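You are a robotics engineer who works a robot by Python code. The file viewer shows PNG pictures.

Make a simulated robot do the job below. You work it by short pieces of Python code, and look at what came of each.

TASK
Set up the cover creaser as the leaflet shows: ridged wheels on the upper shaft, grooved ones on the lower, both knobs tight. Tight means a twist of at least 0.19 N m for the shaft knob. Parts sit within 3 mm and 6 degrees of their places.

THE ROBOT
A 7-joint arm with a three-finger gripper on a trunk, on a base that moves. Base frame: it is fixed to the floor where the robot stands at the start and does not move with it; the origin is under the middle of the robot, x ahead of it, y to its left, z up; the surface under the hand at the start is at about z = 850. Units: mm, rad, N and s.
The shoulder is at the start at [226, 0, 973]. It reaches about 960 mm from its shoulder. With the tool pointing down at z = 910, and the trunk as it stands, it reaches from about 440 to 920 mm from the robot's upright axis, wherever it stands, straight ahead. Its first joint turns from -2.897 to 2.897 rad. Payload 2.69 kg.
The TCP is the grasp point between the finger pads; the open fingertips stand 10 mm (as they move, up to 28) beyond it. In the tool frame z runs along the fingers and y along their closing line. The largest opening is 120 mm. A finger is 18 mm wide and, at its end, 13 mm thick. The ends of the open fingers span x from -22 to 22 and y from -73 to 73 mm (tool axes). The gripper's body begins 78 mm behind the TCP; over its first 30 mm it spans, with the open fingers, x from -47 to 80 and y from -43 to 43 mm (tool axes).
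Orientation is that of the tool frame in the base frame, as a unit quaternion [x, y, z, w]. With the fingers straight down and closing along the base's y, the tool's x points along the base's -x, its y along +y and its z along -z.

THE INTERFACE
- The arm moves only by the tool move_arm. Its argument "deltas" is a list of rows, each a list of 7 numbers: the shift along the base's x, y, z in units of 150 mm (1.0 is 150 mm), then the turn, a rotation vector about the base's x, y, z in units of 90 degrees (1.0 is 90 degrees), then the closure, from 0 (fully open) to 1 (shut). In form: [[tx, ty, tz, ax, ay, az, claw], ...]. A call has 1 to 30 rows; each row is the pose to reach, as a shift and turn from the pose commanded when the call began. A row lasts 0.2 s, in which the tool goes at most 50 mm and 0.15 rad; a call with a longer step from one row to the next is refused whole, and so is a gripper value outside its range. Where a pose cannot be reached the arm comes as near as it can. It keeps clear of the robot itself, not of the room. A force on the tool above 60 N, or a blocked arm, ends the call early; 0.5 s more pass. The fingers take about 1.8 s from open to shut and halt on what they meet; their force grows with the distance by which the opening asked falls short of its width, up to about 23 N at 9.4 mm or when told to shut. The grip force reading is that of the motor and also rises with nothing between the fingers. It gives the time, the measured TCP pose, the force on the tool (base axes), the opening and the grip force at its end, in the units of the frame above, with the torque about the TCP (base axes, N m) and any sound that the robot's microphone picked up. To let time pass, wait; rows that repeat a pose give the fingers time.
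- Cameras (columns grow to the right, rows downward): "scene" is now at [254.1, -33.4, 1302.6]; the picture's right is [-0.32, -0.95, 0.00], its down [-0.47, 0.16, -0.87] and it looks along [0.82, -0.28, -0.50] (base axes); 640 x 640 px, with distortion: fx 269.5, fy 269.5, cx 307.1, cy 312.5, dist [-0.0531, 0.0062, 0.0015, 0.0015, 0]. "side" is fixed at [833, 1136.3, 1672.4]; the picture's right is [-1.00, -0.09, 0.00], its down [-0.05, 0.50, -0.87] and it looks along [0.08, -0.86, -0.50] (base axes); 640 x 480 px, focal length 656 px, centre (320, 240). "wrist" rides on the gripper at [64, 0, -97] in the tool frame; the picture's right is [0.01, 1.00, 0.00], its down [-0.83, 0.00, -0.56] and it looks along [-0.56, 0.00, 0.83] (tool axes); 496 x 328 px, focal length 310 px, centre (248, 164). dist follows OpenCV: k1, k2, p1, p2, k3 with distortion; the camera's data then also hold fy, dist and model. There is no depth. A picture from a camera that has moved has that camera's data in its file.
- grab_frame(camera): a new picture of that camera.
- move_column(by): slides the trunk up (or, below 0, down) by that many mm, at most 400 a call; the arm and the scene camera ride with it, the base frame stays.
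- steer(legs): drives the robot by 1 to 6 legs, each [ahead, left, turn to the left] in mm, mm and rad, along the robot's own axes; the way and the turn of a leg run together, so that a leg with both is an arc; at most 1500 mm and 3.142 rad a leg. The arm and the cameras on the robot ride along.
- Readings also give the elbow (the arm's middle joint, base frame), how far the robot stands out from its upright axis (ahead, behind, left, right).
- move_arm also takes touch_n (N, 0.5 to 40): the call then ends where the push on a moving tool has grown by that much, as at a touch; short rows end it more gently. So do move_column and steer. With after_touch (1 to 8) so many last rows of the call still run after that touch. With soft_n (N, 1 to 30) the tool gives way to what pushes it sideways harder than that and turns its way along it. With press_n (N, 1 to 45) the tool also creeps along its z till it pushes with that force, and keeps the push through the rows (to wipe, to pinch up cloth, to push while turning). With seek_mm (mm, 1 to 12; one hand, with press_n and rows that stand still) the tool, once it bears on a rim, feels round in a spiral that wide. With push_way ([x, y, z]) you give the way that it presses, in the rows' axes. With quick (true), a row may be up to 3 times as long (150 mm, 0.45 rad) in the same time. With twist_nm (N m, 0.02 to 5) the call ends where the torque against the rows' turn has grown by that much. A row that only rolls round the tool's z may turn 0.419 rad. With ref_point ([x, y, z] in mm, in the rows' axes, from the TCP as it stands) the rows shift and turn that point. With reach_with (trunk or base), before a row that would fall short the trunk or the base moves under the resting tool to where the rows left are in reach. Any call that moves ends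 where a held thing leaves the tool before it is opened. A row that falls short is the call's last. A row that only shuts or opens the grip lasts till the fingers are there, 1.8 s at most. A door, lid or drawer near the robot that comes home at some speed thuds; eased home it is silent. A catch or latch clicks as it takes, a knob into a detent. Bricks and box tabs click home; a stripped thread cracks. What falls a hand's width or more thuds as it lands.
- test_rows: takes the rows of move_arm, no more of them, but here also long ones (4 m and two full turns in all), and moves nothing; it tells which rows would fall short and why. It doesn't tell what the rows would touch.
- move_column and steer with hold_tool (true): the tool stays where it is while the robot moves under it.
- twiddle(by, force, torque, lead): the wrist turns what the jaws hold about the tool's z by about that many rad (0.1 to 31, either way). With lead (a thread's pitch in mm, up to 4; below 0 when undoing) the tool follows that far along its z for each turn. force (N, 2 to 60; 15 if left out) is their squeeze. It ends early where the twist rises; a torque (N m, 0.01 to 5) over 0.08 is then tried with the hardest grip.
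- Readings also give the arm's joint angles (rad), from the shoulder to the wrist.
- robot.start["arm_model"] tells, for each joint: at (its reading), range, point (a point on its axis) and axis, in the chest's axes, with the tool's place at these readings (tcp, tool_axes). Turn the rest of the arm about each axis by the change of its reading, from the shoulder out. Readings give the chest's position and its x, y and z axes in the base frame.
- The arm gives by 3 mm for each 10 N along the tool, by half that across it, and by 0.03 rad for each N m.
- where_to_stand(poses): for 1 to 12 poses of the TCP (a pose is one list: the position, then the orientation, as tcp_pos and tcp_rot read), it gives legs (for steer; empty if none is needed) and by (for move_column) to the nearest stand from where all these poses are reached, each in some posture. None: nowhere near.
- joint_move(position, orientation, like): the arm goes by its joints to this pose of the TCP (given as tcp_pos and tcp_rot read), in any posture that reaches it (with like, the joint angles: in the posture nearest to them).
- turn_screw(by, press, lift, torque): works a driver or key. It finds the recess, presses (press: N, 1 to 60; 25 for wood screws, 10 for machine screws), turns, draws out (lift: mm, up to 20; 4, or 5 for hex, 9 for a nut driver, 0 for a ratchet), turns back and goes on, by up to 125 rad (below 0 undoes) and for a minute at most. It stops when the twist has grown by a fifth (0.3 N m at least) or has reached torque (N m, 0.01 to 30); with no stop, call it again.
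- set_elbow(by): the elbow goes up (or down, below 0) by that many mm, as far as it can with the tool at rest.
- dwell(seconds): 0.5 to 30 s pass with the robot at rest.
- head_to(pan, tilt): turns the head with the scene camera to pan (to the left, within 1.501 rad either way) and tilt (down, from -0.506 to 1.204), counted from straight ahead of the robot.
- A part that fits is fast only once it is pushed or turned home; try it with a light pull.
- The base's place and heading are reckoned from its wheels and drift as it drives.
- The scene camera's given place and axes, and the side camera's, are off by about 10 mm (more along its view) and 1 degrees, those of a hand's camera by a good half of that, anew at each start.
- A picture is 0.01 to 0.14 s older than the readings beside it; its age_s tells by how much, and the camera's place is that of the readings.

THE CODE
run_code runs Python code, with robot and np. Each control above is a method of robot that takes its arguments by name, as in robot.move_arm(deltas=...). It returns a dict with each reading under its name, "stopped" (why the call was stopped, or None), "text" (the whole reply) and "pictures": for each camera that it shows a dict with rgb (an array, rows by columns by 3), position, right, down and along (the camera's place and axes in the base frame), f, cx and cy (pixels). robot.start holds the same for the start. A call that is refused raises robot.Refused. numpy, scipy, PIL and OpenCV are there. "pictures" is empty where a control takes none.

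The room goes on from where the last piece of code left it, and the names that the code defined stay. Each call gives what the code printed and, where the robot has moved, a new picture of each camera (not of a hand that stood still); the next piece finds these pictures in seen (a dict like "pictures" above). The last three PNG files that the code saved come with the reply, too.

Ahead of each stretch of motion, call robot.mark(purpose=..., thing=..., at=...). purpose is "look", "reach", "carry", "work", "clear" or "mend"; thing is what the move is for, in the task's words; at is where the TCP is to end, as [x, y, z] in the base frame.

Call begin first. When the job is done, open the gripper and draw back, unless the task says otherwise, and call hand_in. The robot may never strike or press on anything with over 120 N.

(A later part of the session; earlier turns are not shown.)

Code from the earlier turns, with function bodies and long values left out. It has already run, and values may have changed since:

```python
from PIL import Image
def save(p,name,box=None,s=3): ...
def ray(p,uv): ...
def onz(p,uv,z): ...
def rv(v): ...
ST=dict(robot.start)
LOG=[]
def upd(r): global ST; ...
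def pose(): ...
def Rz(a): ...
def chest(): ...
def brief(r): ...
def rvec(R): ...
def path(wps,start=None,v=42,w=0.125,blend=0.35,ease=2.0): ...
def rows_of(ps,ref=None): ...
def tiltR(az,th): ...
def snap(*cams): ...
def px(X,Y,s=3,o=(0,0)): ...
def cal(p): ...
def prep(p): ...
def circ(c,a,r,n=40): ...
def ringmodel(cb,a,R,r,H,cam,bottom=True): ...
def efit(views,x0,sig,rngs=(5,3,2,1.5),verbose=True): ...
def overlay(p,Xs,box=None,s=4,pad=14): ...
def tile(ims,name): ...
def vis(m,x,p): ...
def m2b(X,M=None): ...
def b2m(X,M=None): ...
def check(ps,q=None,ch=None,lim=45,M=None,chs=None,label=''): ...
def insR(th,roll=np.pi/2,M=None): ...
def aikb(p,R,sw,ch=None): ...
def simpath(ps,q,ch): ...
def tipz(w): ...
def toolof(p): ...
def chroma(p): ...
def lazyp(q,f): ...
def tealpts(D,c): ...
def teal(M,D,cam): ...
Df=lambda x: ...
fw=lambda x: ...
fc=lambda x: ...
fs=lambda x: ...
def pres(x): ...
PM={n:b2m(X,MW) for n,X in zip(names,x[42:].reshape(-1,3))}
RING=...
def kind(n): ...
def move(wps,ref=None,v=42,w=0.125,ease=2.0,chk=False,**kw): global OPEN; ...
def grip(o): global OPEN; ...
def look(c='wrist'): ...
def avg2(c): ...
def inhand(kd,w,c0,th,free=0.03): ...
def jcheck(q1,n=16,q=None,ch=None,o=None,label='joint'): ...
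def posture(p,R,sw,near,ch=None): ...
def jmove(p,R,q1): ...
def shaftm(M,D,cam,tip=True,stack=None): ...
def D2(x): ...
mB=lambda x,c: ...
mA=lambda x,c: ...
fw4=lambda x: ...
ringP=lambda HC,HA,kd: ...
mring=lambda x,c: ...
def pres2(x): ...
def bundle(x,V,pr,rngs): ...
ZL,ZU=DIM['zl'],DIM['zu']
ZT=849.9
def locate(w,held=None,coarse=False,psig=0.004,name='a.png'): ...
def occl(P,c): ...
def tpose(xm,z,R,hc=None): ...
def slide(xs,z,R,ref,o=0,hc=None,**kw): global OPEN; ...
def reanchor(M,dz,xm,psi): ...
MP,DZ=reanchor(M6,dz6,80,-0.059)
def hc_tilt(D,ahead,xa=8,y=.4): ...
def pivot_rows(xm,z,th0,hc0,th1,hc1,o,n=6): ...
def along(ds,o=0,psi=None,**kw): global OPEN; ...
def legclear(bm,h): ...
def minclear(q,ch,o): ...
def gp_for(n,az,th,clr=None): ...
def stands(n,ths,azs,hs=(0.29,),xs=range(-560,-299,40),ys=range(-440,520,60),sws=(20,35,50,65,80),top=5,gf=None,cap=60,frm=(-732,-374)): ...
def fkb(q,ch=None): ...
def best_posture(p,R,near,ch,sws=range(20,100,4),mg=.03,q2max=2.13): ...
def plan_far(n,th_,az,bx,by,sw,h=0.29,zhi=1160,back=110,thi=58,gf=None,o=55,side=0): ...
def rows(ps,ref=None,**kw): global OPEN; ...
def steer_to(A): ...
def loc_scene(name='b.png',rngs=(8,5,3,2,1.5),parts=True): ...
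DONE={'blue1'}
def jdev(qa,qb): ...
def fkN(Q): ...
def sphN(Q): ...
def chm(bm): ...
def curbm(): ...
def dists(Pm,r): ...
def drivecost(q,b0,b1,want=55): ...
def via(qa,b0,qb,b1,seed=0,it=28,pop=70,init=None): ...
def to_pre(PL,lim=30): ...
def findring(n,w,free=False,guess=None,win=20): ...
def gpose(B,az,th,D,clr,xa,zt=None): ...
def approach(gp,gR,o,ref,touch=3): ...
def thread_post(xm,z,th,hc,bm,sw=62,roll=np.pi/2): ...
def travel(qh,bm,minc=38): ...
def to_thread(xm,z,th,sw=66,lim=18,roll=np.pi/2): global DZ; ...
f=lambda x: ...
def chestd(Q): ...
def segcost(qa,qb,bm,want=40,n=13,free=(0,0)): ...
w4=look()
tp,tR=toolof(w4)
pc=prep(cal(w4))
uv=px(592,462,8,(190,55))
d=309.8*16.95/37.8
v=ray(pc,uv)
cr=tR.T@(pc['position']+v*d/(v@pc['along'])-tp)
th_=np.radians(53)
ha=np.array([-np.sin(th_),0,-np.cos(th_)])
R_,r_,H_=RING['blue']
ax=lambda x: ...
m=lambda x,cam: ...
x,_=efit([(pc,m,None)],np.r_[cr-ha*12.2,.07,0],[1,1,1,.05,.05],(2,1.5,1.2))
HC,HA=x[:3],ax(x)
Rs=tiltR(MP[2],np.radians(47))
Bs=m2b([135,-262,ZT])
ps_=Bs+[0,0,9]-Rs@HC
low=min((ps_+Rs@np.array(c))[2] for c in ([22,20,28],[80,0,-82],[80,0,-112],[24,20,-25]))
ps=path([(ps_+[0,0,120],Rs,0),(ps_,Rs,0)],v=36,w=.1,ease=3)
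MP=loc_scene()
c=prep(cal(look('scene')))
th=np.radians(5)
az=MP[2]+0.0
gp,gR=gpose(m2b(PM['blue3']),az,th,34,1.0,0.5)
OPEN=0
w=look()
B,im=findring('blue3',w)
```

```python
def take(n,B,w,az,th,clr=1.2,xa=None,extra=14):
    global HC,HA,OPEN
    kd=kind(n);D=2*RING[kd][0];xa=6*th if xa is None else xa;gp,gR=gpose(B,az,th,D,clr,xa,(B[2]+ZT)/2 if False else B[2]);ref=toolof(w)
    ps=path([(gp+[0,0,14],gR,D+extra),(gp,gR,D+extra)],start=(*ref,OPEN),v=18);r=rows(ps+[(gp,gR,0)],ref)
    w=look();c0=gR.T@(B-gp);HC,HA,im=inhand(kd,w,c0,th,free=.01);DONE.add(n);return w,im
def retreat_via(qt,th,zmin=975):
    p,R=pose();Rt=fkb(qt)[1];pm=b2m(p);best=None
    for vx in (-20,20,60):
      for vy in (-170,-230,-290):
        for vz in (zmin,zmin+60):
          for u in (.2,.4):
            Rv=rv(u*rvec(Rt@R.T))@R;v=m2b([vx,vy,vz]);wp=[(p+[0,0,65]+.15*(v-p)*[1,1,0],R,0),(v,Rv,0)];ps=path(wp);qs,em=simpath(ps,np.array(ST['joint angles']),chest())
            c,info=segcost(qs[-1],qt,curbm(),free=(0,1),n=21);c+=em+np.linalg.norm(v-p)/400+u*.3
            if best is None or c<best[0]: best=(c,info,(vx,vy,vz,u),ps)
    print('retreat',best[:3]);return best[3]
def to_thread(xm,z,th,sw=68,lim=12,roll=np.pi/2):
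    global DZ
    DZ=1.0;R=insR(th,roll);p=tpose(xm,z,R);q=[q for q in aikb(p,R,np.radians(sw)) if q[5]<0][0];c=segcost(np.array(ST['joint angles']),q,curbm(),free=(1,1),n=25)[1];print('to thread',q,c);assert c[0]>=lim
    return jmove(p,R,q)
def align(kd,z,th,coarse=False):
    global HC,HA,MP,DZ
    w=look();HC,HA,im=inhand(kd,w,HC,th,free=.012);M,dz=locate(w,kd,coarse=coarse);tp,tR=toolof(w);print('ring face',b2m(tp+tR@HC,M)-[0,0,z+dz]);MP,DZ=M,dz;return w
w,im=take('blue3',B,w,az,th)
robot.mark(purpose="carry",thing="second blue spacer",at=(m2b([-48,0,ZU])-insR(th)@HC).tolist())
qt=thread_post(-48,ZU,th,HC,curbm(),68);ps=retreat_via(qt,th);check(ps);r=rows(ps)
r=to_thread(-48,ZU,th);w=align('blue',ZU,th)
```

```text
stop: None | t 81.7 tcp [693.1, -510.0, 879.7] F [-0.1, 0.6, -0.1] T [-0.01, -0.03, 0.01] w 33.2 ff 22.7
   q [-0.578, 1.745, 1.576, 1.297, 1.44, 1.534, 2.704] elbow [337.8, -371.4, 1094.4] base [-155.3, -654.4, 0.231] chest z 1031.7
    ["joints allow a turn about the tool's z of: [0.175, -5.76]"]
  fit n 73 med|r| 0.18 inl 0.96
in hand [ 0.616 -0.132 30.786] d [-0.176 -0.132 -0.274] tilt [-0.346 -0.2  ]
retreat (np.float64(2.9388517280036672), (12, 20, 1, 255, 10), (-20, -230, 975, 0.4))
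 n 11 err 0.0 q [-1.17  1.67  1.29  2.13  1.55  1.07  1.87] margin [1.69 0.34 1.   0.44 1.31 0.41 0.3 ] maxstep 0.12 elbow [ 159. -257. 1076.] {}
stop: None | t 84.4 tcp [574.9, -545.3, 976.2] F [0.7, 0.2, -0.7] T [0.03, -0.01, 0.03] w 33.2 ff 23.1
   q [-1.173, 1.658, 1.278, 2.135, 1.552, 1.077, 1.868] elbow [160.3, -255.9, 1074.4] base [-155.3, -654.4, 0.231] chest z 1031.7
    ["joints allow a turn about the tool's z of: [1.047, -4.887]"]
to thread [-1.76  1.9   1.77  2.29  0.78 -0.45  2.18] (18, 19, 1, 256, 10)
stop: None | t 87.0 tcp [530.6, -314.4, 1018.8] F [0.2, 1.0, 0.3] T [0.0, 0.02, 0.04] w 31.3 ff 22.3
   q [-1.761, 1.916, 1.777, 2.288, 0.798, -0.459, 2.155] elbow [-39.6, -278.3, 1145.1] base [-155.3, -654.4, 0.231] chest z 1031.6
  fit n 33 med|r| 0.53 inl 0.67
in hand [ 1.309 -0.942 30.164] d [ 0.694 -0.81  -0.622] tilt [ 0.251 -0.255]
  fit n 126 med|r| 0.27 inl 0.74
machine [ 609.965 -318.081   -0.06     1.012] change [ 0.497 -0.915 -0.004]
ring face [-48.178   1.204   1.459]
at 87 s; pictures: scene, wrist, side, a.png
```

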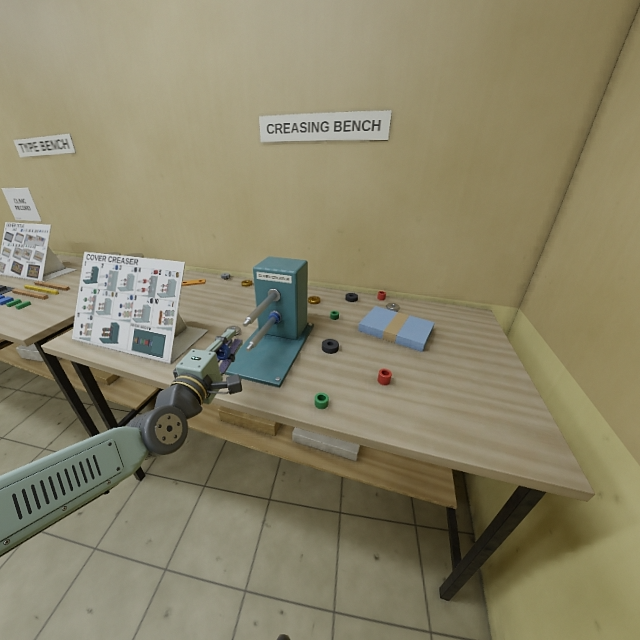

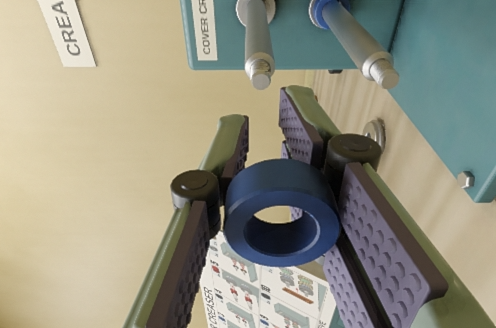

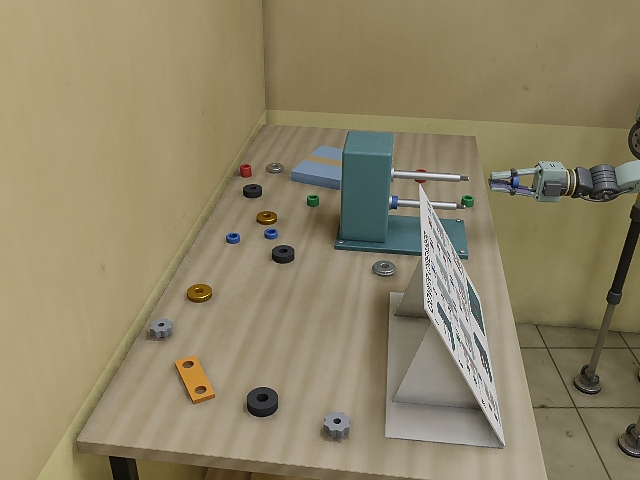

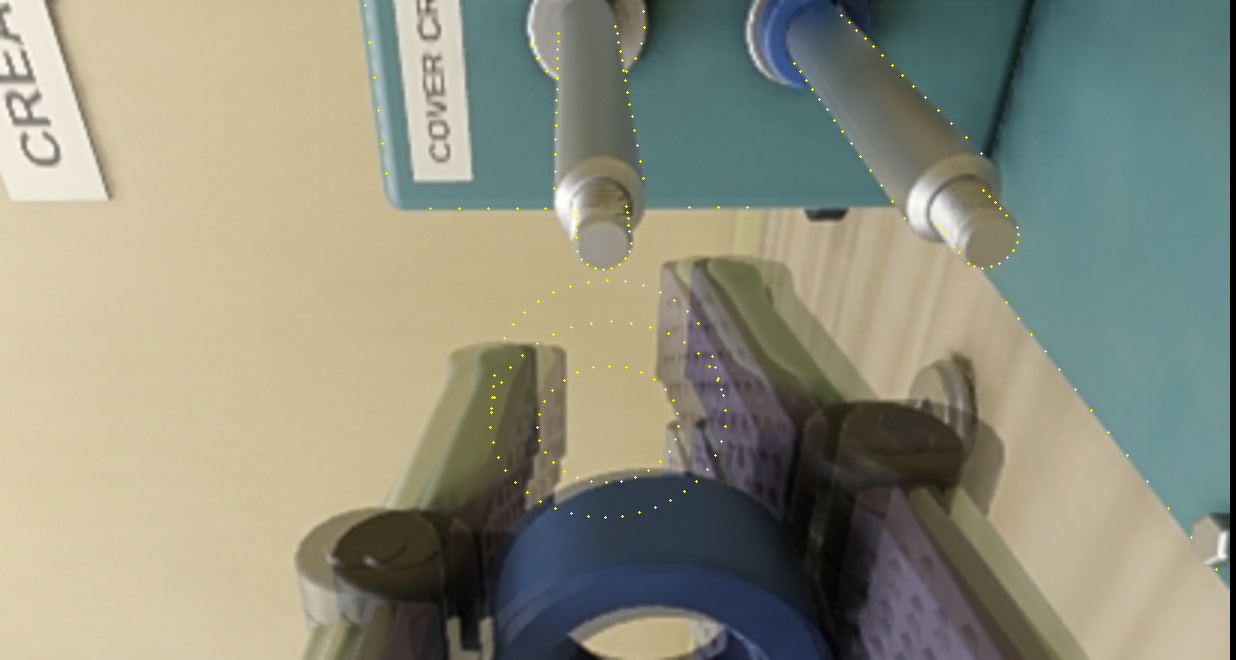

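```python
r=robot.grab_frame(camera='wrist');print(r['text']);print(LOG[-1]['text'])
w=snap('wrist');save(w,'a.png',(120,60,470,328),4);save(snap('side'),'b.png',(440,140,600,220),9);save(snap('scene'),'c.png',(170,300,290,410),9)
```

```text
taken
time: 87.0
tcp_pos: [530.6, -314.4, 1018.8]
tcp_rot: [-0.507, 0.491, -0.493, 0.509]
ft_force: [0.2, 1.0, 0.3]
ft_torque: [0.0, 0.02, 0.04]
width: 31.3
finger_force: 22.3
joint angles: [-1.761, 1.916, 1.777, 2.288, 0.798, -0.459, 2.155]
elbow: [-39.6, -278.3, 1145.1]
trunk travel left (down, up): [-608.0, 5.0]
robot x, y, heading: [-155.3, -654.4, 0.231]
stands out: [775.0, 306.0, 414.0, 306.0]
chest position: [-30.6, -627.1, 1031.6]
chest axes: [[0.973, 0.2306, 0.0], [-0.2306, 0.973, -0.0001], [-0.0001, 0.0001, 1.0]]
head pan, tilt: [0.002, 0.499]
at 87 s; pictures: a.png, b.png, c.png
```

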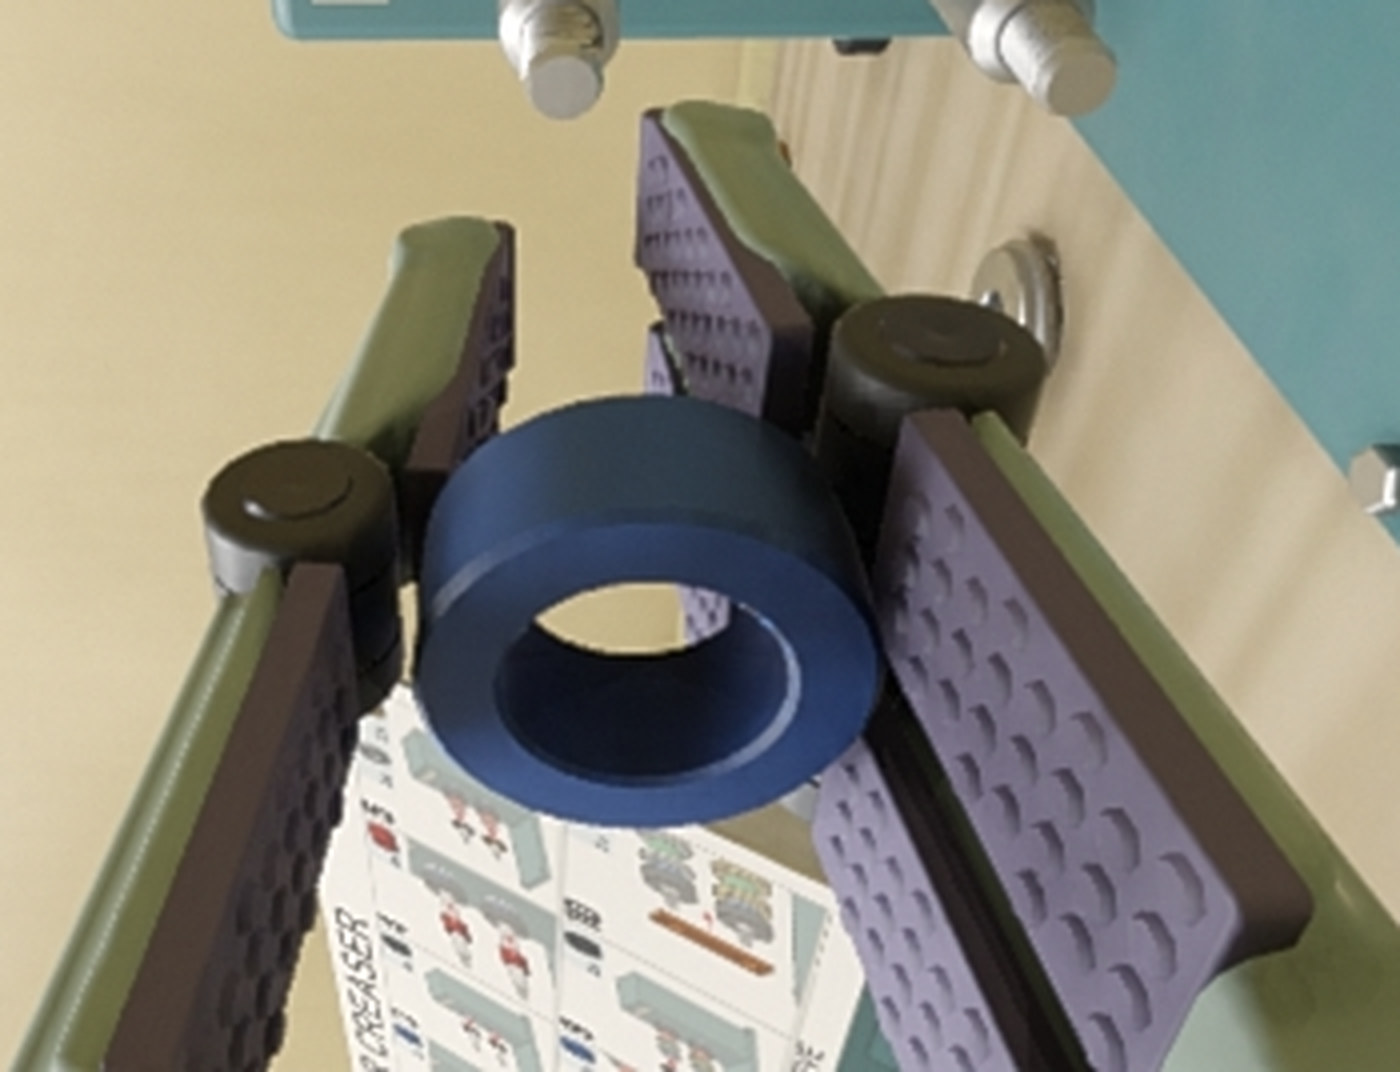

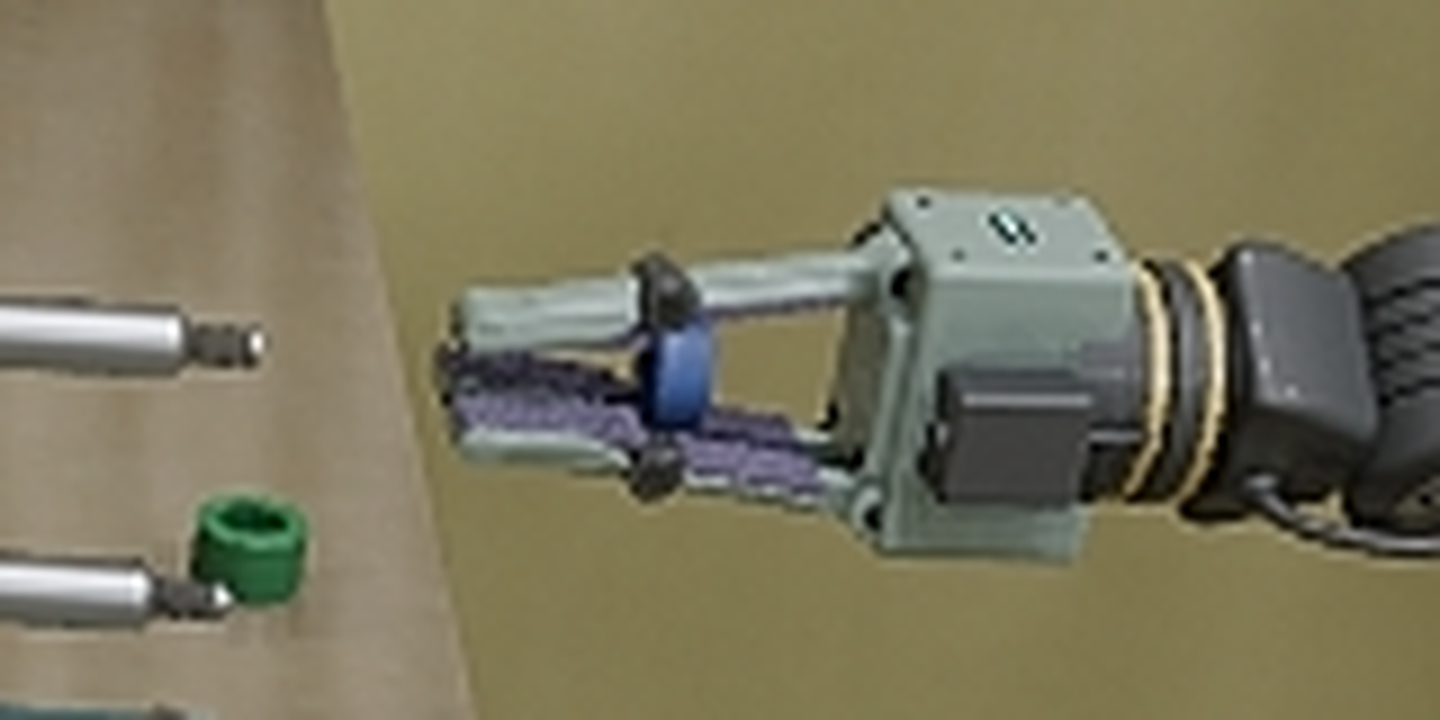

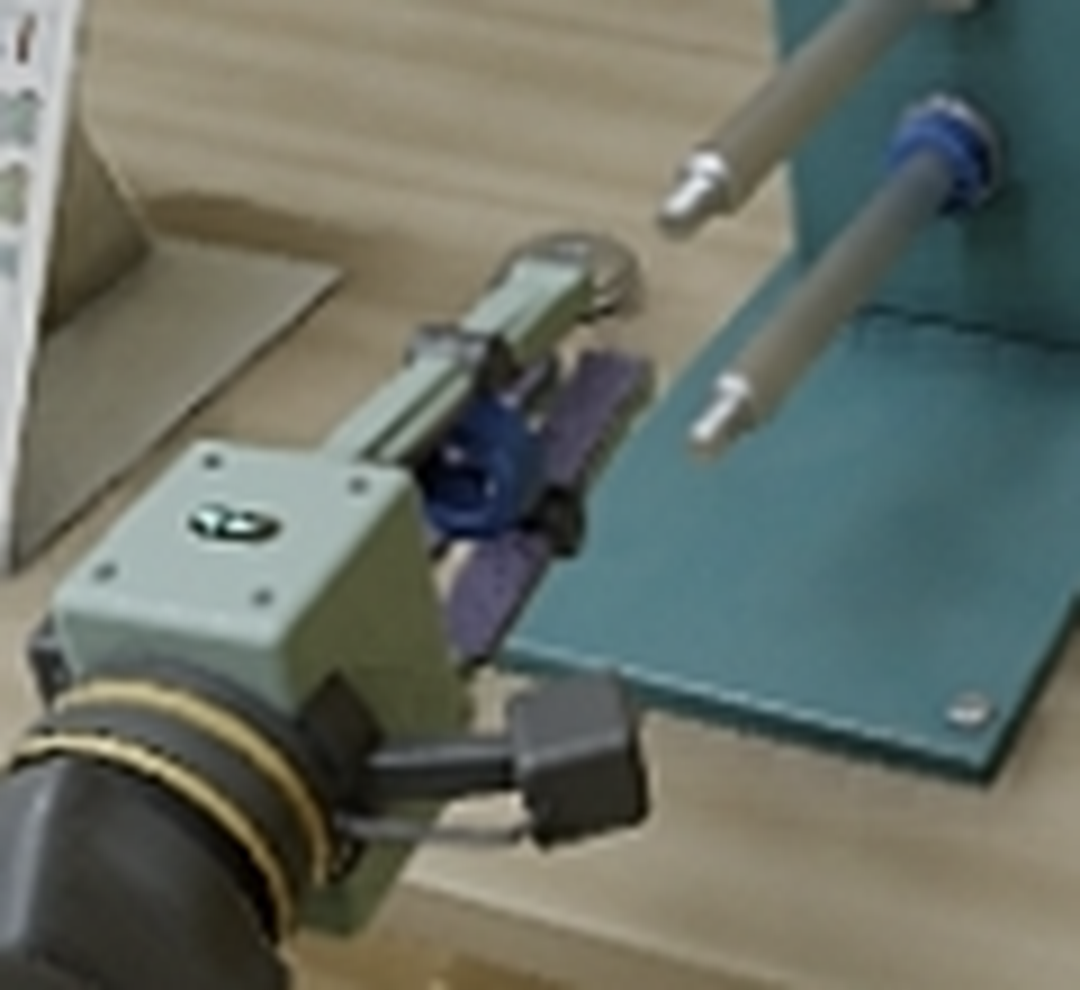

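```python
qa=np.array(LOG[-2]['joint angles']);qb=np.array(LOG[-1]['joint angles']);np.set_printoptions(precision=2)
for t in np.linspace(0,1,11):
    p,R=fkb(qa+(qb-qa)*t);print(round(t,1),b2m(p+R@[0,0,31]).round(0),Rz(-MP[2])@R[:,2])
wa=snap('wrist');r=upd(robot.dwell(seconds=0.5));brief(r);wb=snap('wrist')
print(np.abs(wa['rgb'].astype(float)-wb['rgb']).max(2)[150:270,220:345].mean())
save(wb,'a.png',(120,60,470,328),3)
```

```text
0.0 [  -3. -240.  952.] [ 0.6  -0.27 -0.75]
0.1 [  -5. -246.  952.] [ 0.63 -0.35 -0.7 ]
0.2 [  -6. -247.  955.] [ 0.66 -0.41 -0.64]
0.3 [  -6. -242.  962.] [ 0.7  -0.45 -0.56]
0.4 [  -5. -231.  970.] [ 0.75 -0.47 -0.48]
0.5 [  -3. -212.  980.] [ 0.8  -0.45 -0.39]
0.6 [  -3. -184.  991.] [ 0.86 -0.41 -0.3 ]
0.7 [  -6. -148. 1001.] [ 0.92 -0.33 -0.21]
0.8 [ -13. -104. 1009.] [ 0.97 -0.21 -0.13]
0.9 [ -27.  -54. 1016.] [ 1.   -0.07 -0.06]
1.0 [ -50.    1. 1019.] [1.   0.09 0.  ]
stop: None | t 87.6 tcp [531.1, -314.9, 1019.1] F [-0.1, -0.5, 0.6] T [0.02, 0.03, 0.02] w 17.1 ff 19.3
   q [-1.759, 1.916, 1.775, 2.288, 0.798, -0.459, 2.155] elbow [-39.6, -278.3, 1145.1] base [-155.3, -654.4, 0.231] chest z 1031.6
    ['mean force: [-0.02, -0.08, -0.65]']
42.82953333333333
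at 88 s; pictures: scene, wrist, side, a.png
```

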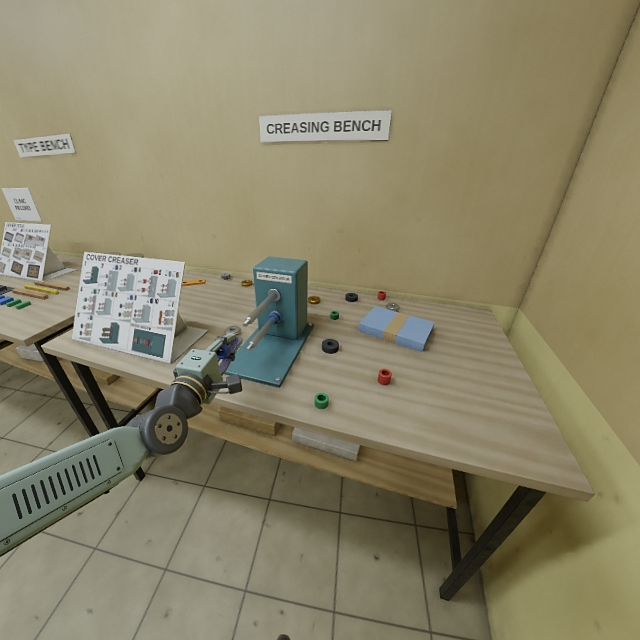

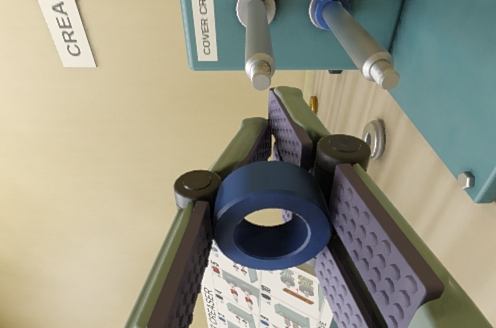

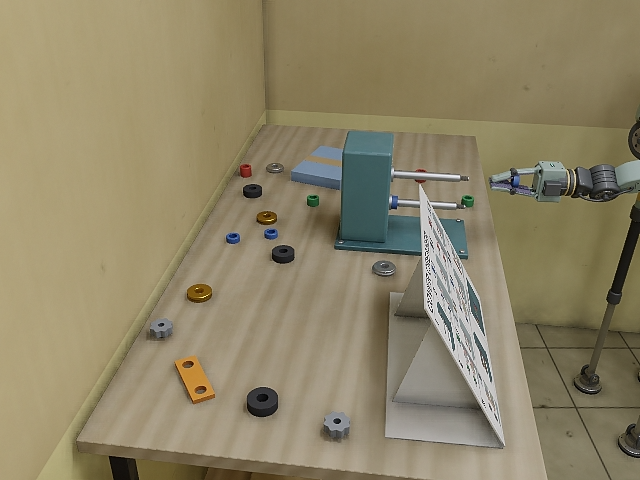

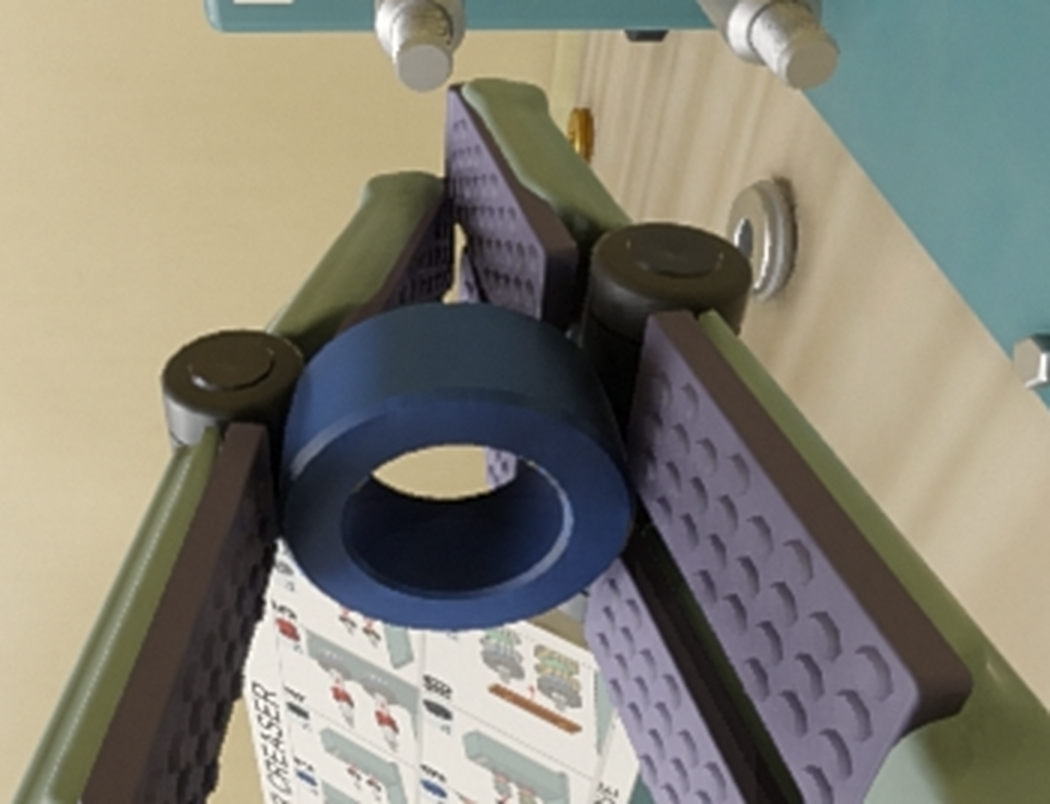

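```python
Rd=tiltR(MP[2]+np.pi/2,0);print(Rd.round(2));Bs=m2b([95,-215,ZT]);qn=np.array(ST['joint angles'])
pd=Bs+[0,0,28+55]
for sw in (60,75,90):
  for q in aikb(pd,Rd,np.radians(sw)):
    print(sw,q,segcost(qn,q,curbm(),free=(1,1),n=25)[1])
    if q[5]>0:
        print('   ',[(tuple(b2m(fkb(qn+(q-qn)*t)[0]+fkb(qn+(q-qn)*t)[1]@[0,0,-26]).round(0).astype(int).tolist()),round(float(fkb(qn+(q-qn)*t)[1][2,0]),2)) for t in np.linspace(0,1,7)])
p,R=pose();ps=path([(m2b([-45,-80,1010]),rv(.15*rvec(Rd@R.T))@R,0),(m2b([60,-190,960]),rv(.8*rvec(Rd@R.T))@R,0),(Bs+[0,0,40],Rd,0)]);check(ps);print(robot.test_rows(deltas=rows_of(ps))['text'])
```

```text
[[-0.06 -1.    0.  ]
 [-1.    0.06  0.  ]
 [ 0.    0.   -1.  ]]
60 [-0.43  2.03  1.91  1.15  1.01  1.48  1.24] (-14, 78, 42, 348, 7)
    [((-105, -5, 1020), -0.0), ((-37, -34, 978), 0.06), ((14, -67, 943), 0.13), ((52, -99, 920), 0.18), ((77, -133, 914), 0.18), ((92, -170, 927), 0.12), ((95, -215, 959), -0.0)]
60 [-0.43  2.03  1.91  1.15 -2.13 -1.48 -1.9 ] (-45, 195, 16, 571, 7)
75 [-0.46  1.89  1.67  1.15  1.24  1.61  1.18] (0, 57, 21, 328, 10)
    [((-105, -5, 1020), -0.0), ((-35, -42, 991), 0.05), ((20, -78, 964), 0.11), ((59, -112, 944), 0.16), ((84, -144, 935), 0.17), ((97, -177, 940), 0.12), ((95, -215, 959), -0.0)]
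75 [-0.46  1.89  1.67  1.15 -1.91 -1.61 -1.96] (-25, 196, 6, 584, 10)
90 [-0.46  1.75  1.45  1.15  1.45  1.75  1.15] (0, 44, 4, 318, 13)
    [((-105, -5, 1020), -0.0), ((-31, -51, 1003), 0.03), ((25, -91, 984), 0.08), ((65, -125, 967), 0.13), ((91, -154, 957), 0.15), ((102, -182, 953), 0.11), ((95, -215, 959), -0.0)]
90 [-0.46  1.75  1.45  1.15 -1.69 -1.75 -1.99] (-31, 201, 1, 604, 13)
 n 15 err 312.4 q [-0.56  2.16  2.17  2.01 -1.16 -0.68  3.  ] margin [1.13 0.   0.4  0.2  1.71 1.24 0.  ] maxstep 0.45 elbow [ 305. -405. 1217.] {('table', 'knuckle'): (-12, 12)}
would fall short: row 4, 5, 6, 7, 8, 9, 10, 11, 12, 13, 14, 15 (row 4: the arm would meet the robot's body; short by 24.0 mm and 0.122 rad; another posture of the arm reaches the last pose; with reach_with the robot looks for a place from which the rows are in reach)
at 88 s; pictures: scene, wrist, side
```

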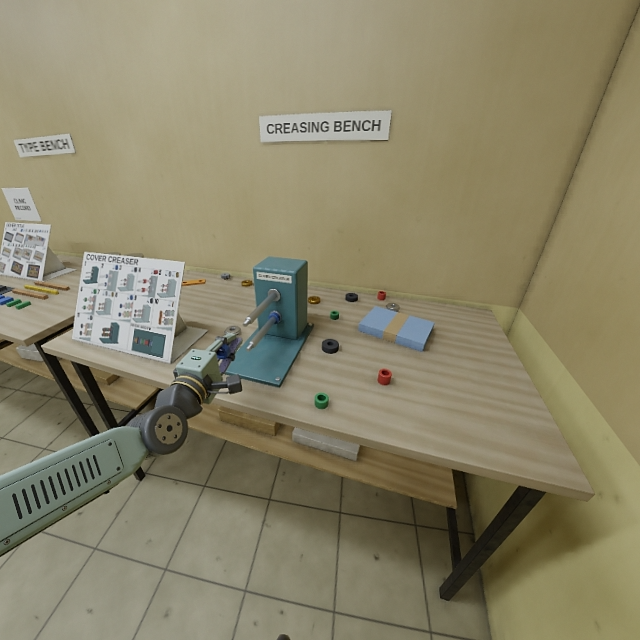

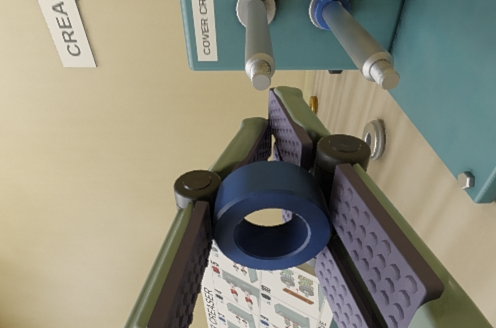

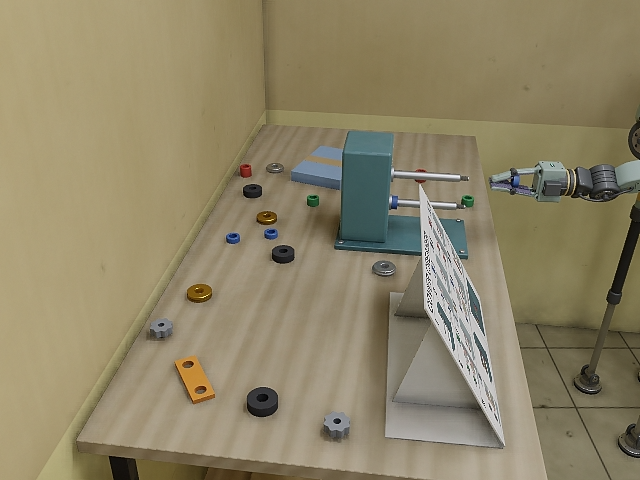

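```python
res=[]
for bx,by in ((60,-270),(20,-285),(120,-270),(60,-250),(100,-250)):
  for hz in (55,100):
    for sw in (80,90,100):
      for q in aikb(m2b([bx,by,ZT+28+hz]),Rd,np.radians(sw)):
        if q[5]>0 and q[5]<1.95: res.append((segcost(qn,q,curbm(),free=(1,1),n=31)[1],bx,by,hz,sw,q))
res.sort(key=lambda t:-t[0][0])
for a in res[:8]: print(a)
```

```text
((13, 37, 7, 335, 15), 20, -285, 55, 100, array([-0.53,  1.63,  1.28,  1.55,  1.52,  1.87,  0.83]))
((12, 39, 13, 338, 13), 20, -285, 55, 90, array([-0.56,  1.74,  1.4 ,  1.55,  1.4 ,  1.74,  0.84]))
((12, 43, 19, 335, 14), 20, -285, 100, 100, array([-0.51,  1.69,  1.23,  1.5 ,  1.47,  1.92,  0.84]))
((10, 51, 28, 340, 12), 20, -285, 100, 90, array([-0.54,  1.8 ,  1.35,  1.5 ,  1.35,  1.8 ,  0.86]))
((9, 60, 36, 345, 9), 20, -285, 100, 80, array([-0.56,  1.92,  1.47,  1.5 ,  1.23,  1.69,  0.89]))
((8, 37, 2, 337, 15), 60, -270, 55, 100, array([-0.46,  1.64,  1.29,  1.37,  1.56,  1.86,  0.95]))
((8, 45, 19, 342, 10), 20, -285, 55, 80, array([-0.58,  1.87,  1.52,  1.55,  1.28,  1.63,  0.87]))
((8, 34, 2, 320, 15), 60, -250, 55, 100, array([-0.49,  1.64,  1.29,  1.36,  1.56,  1.86,  0.99]))
at 88 s; pictures: none, as the robot has not moved
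```

```python
Bs=m2b([35,-280,ZT]);pd=Bs+[0,0,28+50];q=[q for q in aikb(pd,Rd,np.radians(93)) if q[5]>0][0];print(segcost(qn,q,curbm(),free=(1,1),n=31)[1])
robot.mark(purpose="mend",thing="second blue spacer",at=(Bs+[0,0,30]).tolist())
r=jmove(pd,Rd,q);wa=snap('wrist')
if not r['stopped']:
    r=move([(Bs+[0,0,31],Rd,0)],v=22)
wb=snap('wrist');tile([np.array(Image.fromarray(a['rgb']).resize((744,492))) for a in (wa,wb)],'a.png')
```

```text
(11, 36, 8, 337, 14)
stop: None | t 91.3 tcp [628.6, -600.2, 927.8] F [0.2, 0.2, -0.9] T [0.03, 0.01, -0.03] w 15.5 ff 19.5
   q [-0.532, 1.717, 1.386, 1.499, 1.436, 1.763, 0.871] elbow [350.0, -383.1, 1094.7] base [-155.3, -654.4, 0.231] chest z 1030.2
stop: None | t 92.7 tcp [627.3, -598.2, 880.7] F [0.0, -0.1, 0.3] T [0.01, 0.09, 0.02] w 15.5 ff 18.8
   q [-0.546, 1.66, 1.442, 1.534, 1.482, 1.705, 0.864] elbow [346.6, -375.9, 1069.0] base [-155.3, -654.4, 0.231] chest z 1030.3
    ["joints allow a turn about the tool's z of: [2.094, -3.84]"]
at 93 s; pictures: scene, wrist, side, a.png
```

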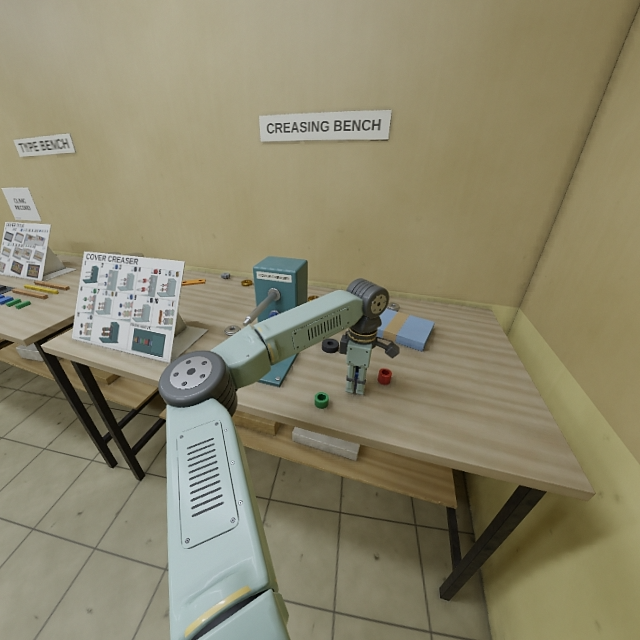

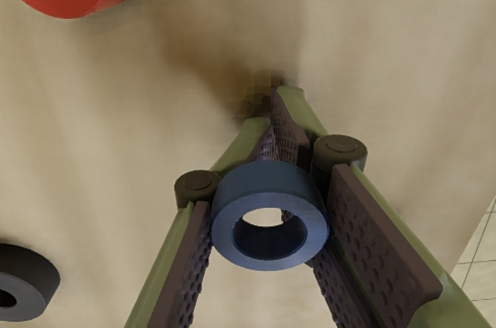

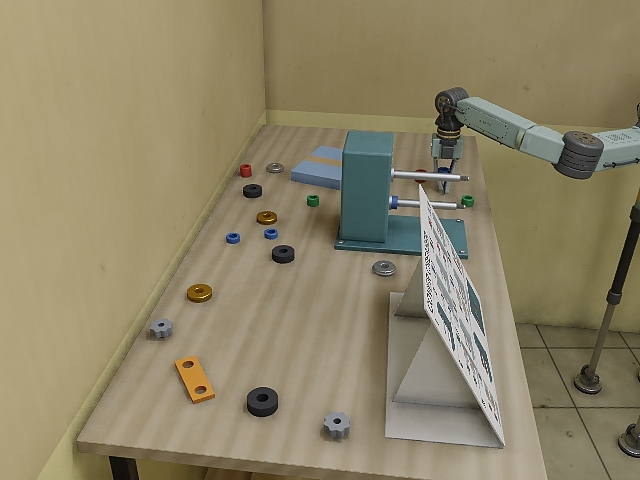

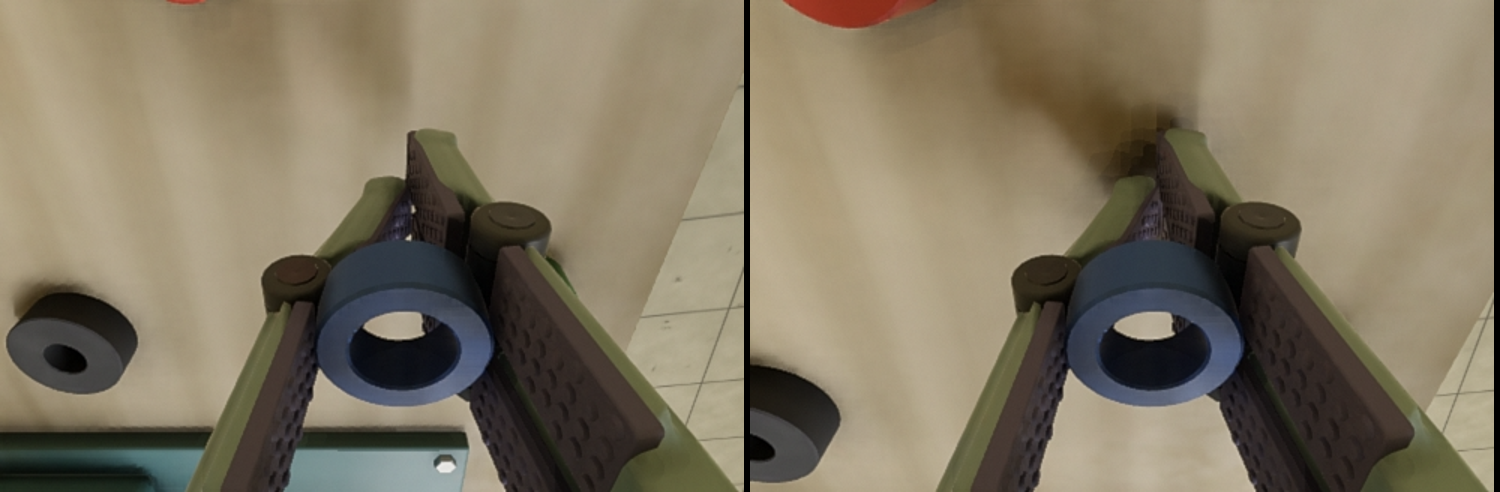

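```python
r=upd(robot.move_arm(deltas=[[0,0,0,0,0,0,1-39/120]]*2));OPEN=39;brief(r)
w=look();B,im=findring('blue3',w,guess=Bs,win=10);tile([im],'a.png');tp,tR=toolof(w);print(tR.T@(B-tp))
```

```text
stop: None | t 93.6 tcp [627.3, -598.2, 880.6] F [0.3, -0.5, 0.3] T [0.01, -0.02, 0.0] w 38.7 ff 0.1
   q [-0.546, 1.66, 1.442, 1.532, 1.482, 1.705, 0.866] elbow [348.3, -373.7, 1068.6] base [-155.3, -654.4, 0.231] chest z 1030.2
    ['mean force: [0.18, -0.28, -0.1]', "joints allow a turn about the tool's z of: [2.094, -3.84]"]
  fit n 50 med|r| 0.31 inl 0.82
blue3 at [ 628.59 -590.97   16.95   10.04   12.46  849.75] shift [0.47 8.7 ]
[-8.33 -0.72 31.8 ]
at 94 s; pictures: scene, wrist, side, a.png
```

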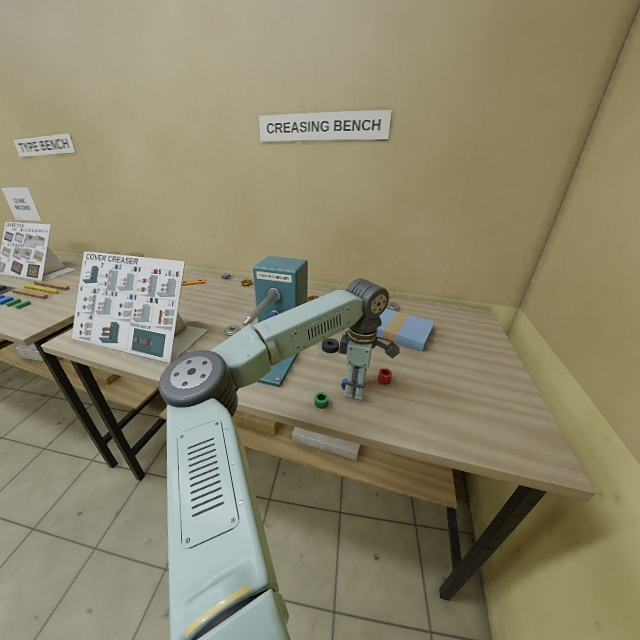

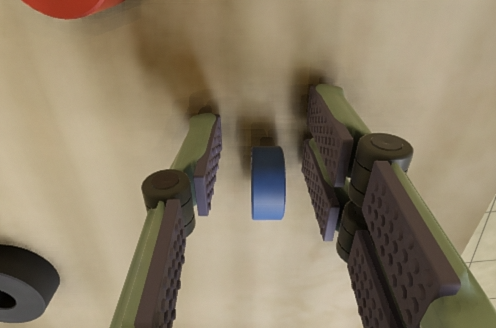

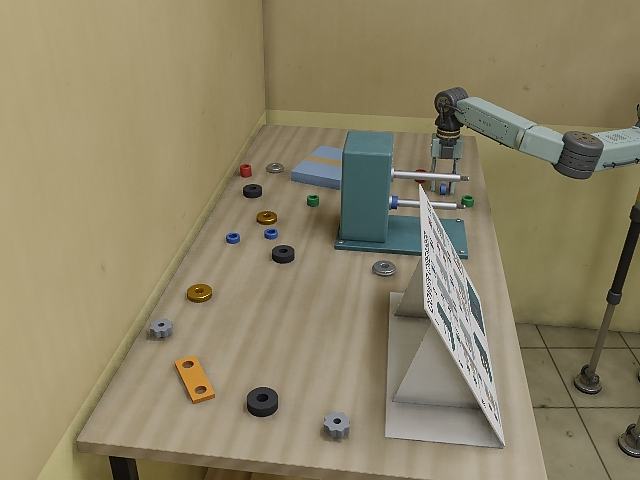

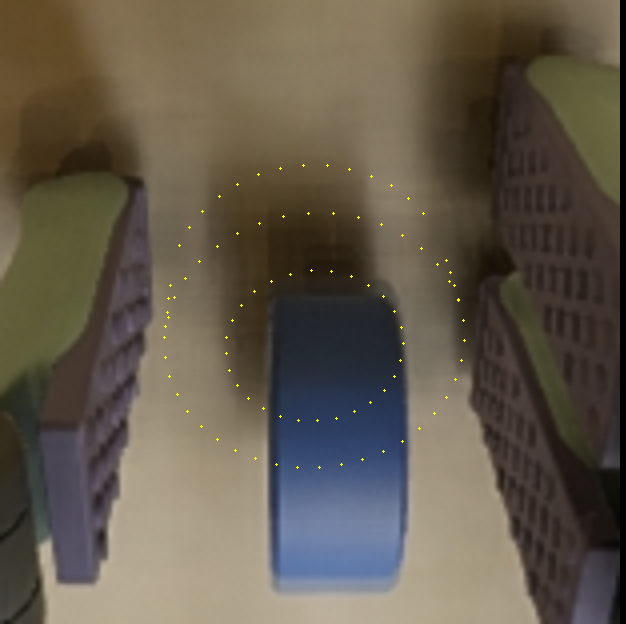

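```python
r=upd(robot.dwell(seconds=1.0));wa=snap('wrist');wb=snap('wrist');print(np.abs(wa['rgb'].astype(float)-wb['rgb']).max());save(wb,'a.png',None,2)
```

```text
12.0
at 96 s; pictures: scene, wrist, side, a.png
```

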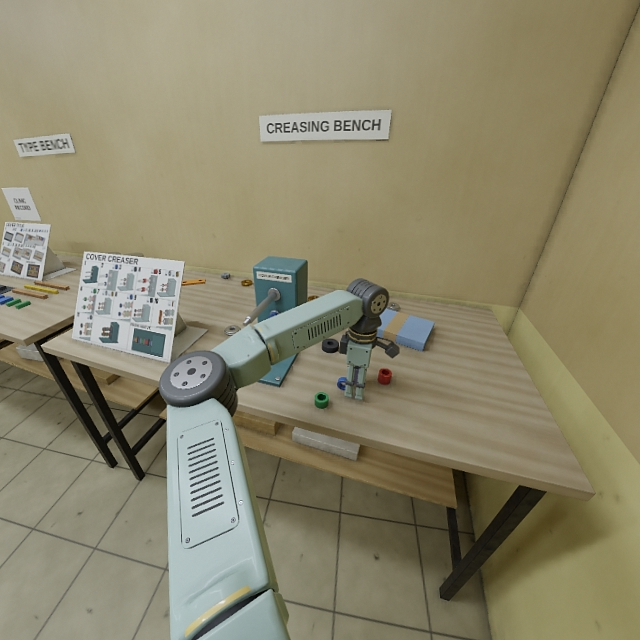

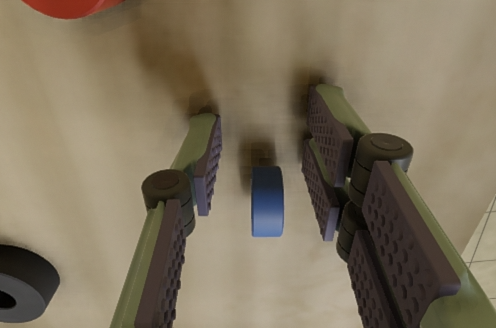

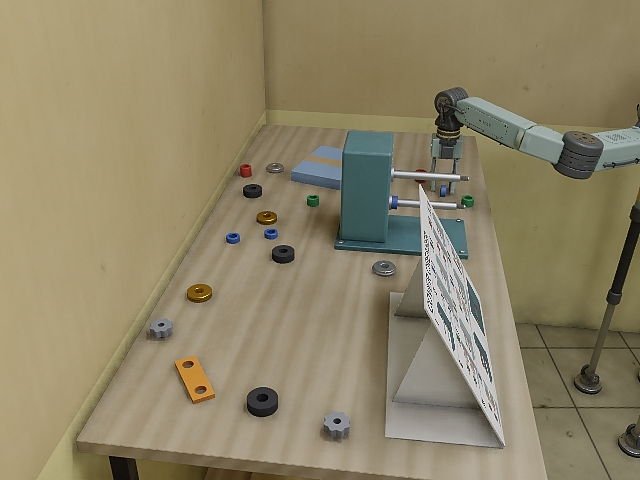

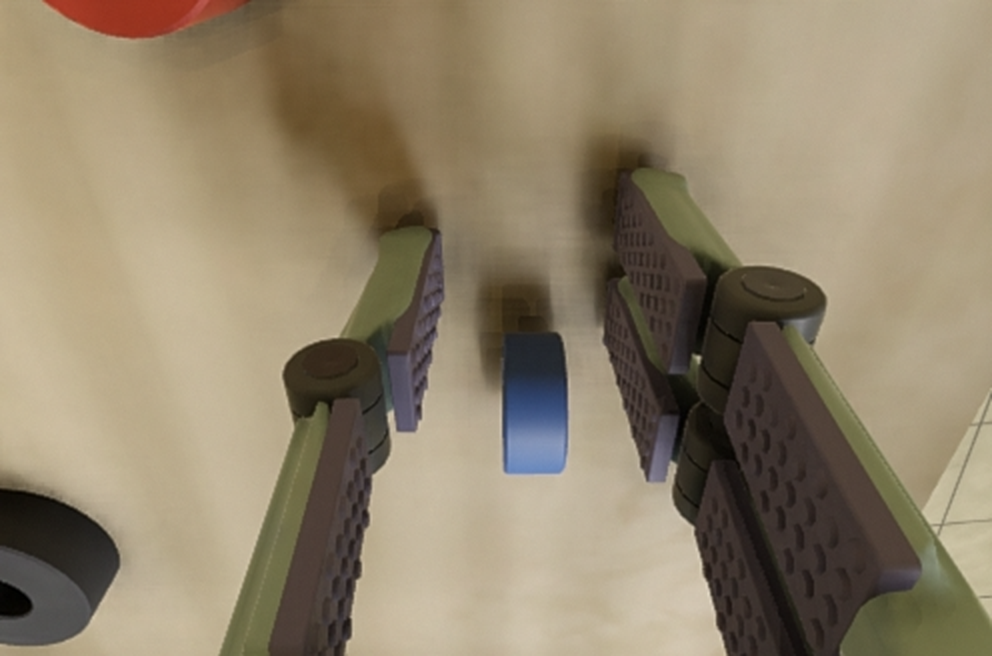

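```python
pc=prep(cal(wb));Cc=onz(pc,(267.3,201.3),ZT+17);tp,tR=toolof(wb);print(b2m(Cc),tR.T@(Cc-tp));a=Rz(MP[2])@[1,0,0]
z=ZT+27+tipz(60);c0_=np.r_[Cc[:2],z]
robot.mark(purpose="mend",thing="second blue spacer",at=(c0_+a*40).tolist())
ps=path([(np.r_[(tp+.3*(Cc-tp))[:2],z-4],Rd,50),(c0_+a*10,Rd,60)],start=(tp,tR,39),v=16)+[(c0_+a*d,Rd,60) for d in (18,24,29,33,37,40)]
r=rows(ps,(tp,tR));r=upd(robot.dwell(seconds=0.5));w=look();save(w,'a.png',None,2)
```

```text
[  32.16 -248.92  866.9 ] [-30.66   2.16  14.62]
stop: None | t 98.0 tcp [668.1, -570.5, 902.1] F [0.7, 1.1, 0.5] T [-0.05, -0.01, 0.01] w 60.6 ff 0.1
   q [-0.494, 1.691, 1.438, 1.332, 1.484, 1.726, 1.011] elbow [357.7, -393.4, 1076.2] base [-155.3, -654.4, 0.231] chest z 1030.2
    ["joints allow a turn about the tool's z of: [1.92, -4.014]"]
at 99 s; pictures: scene, wrist, side, a.png
```

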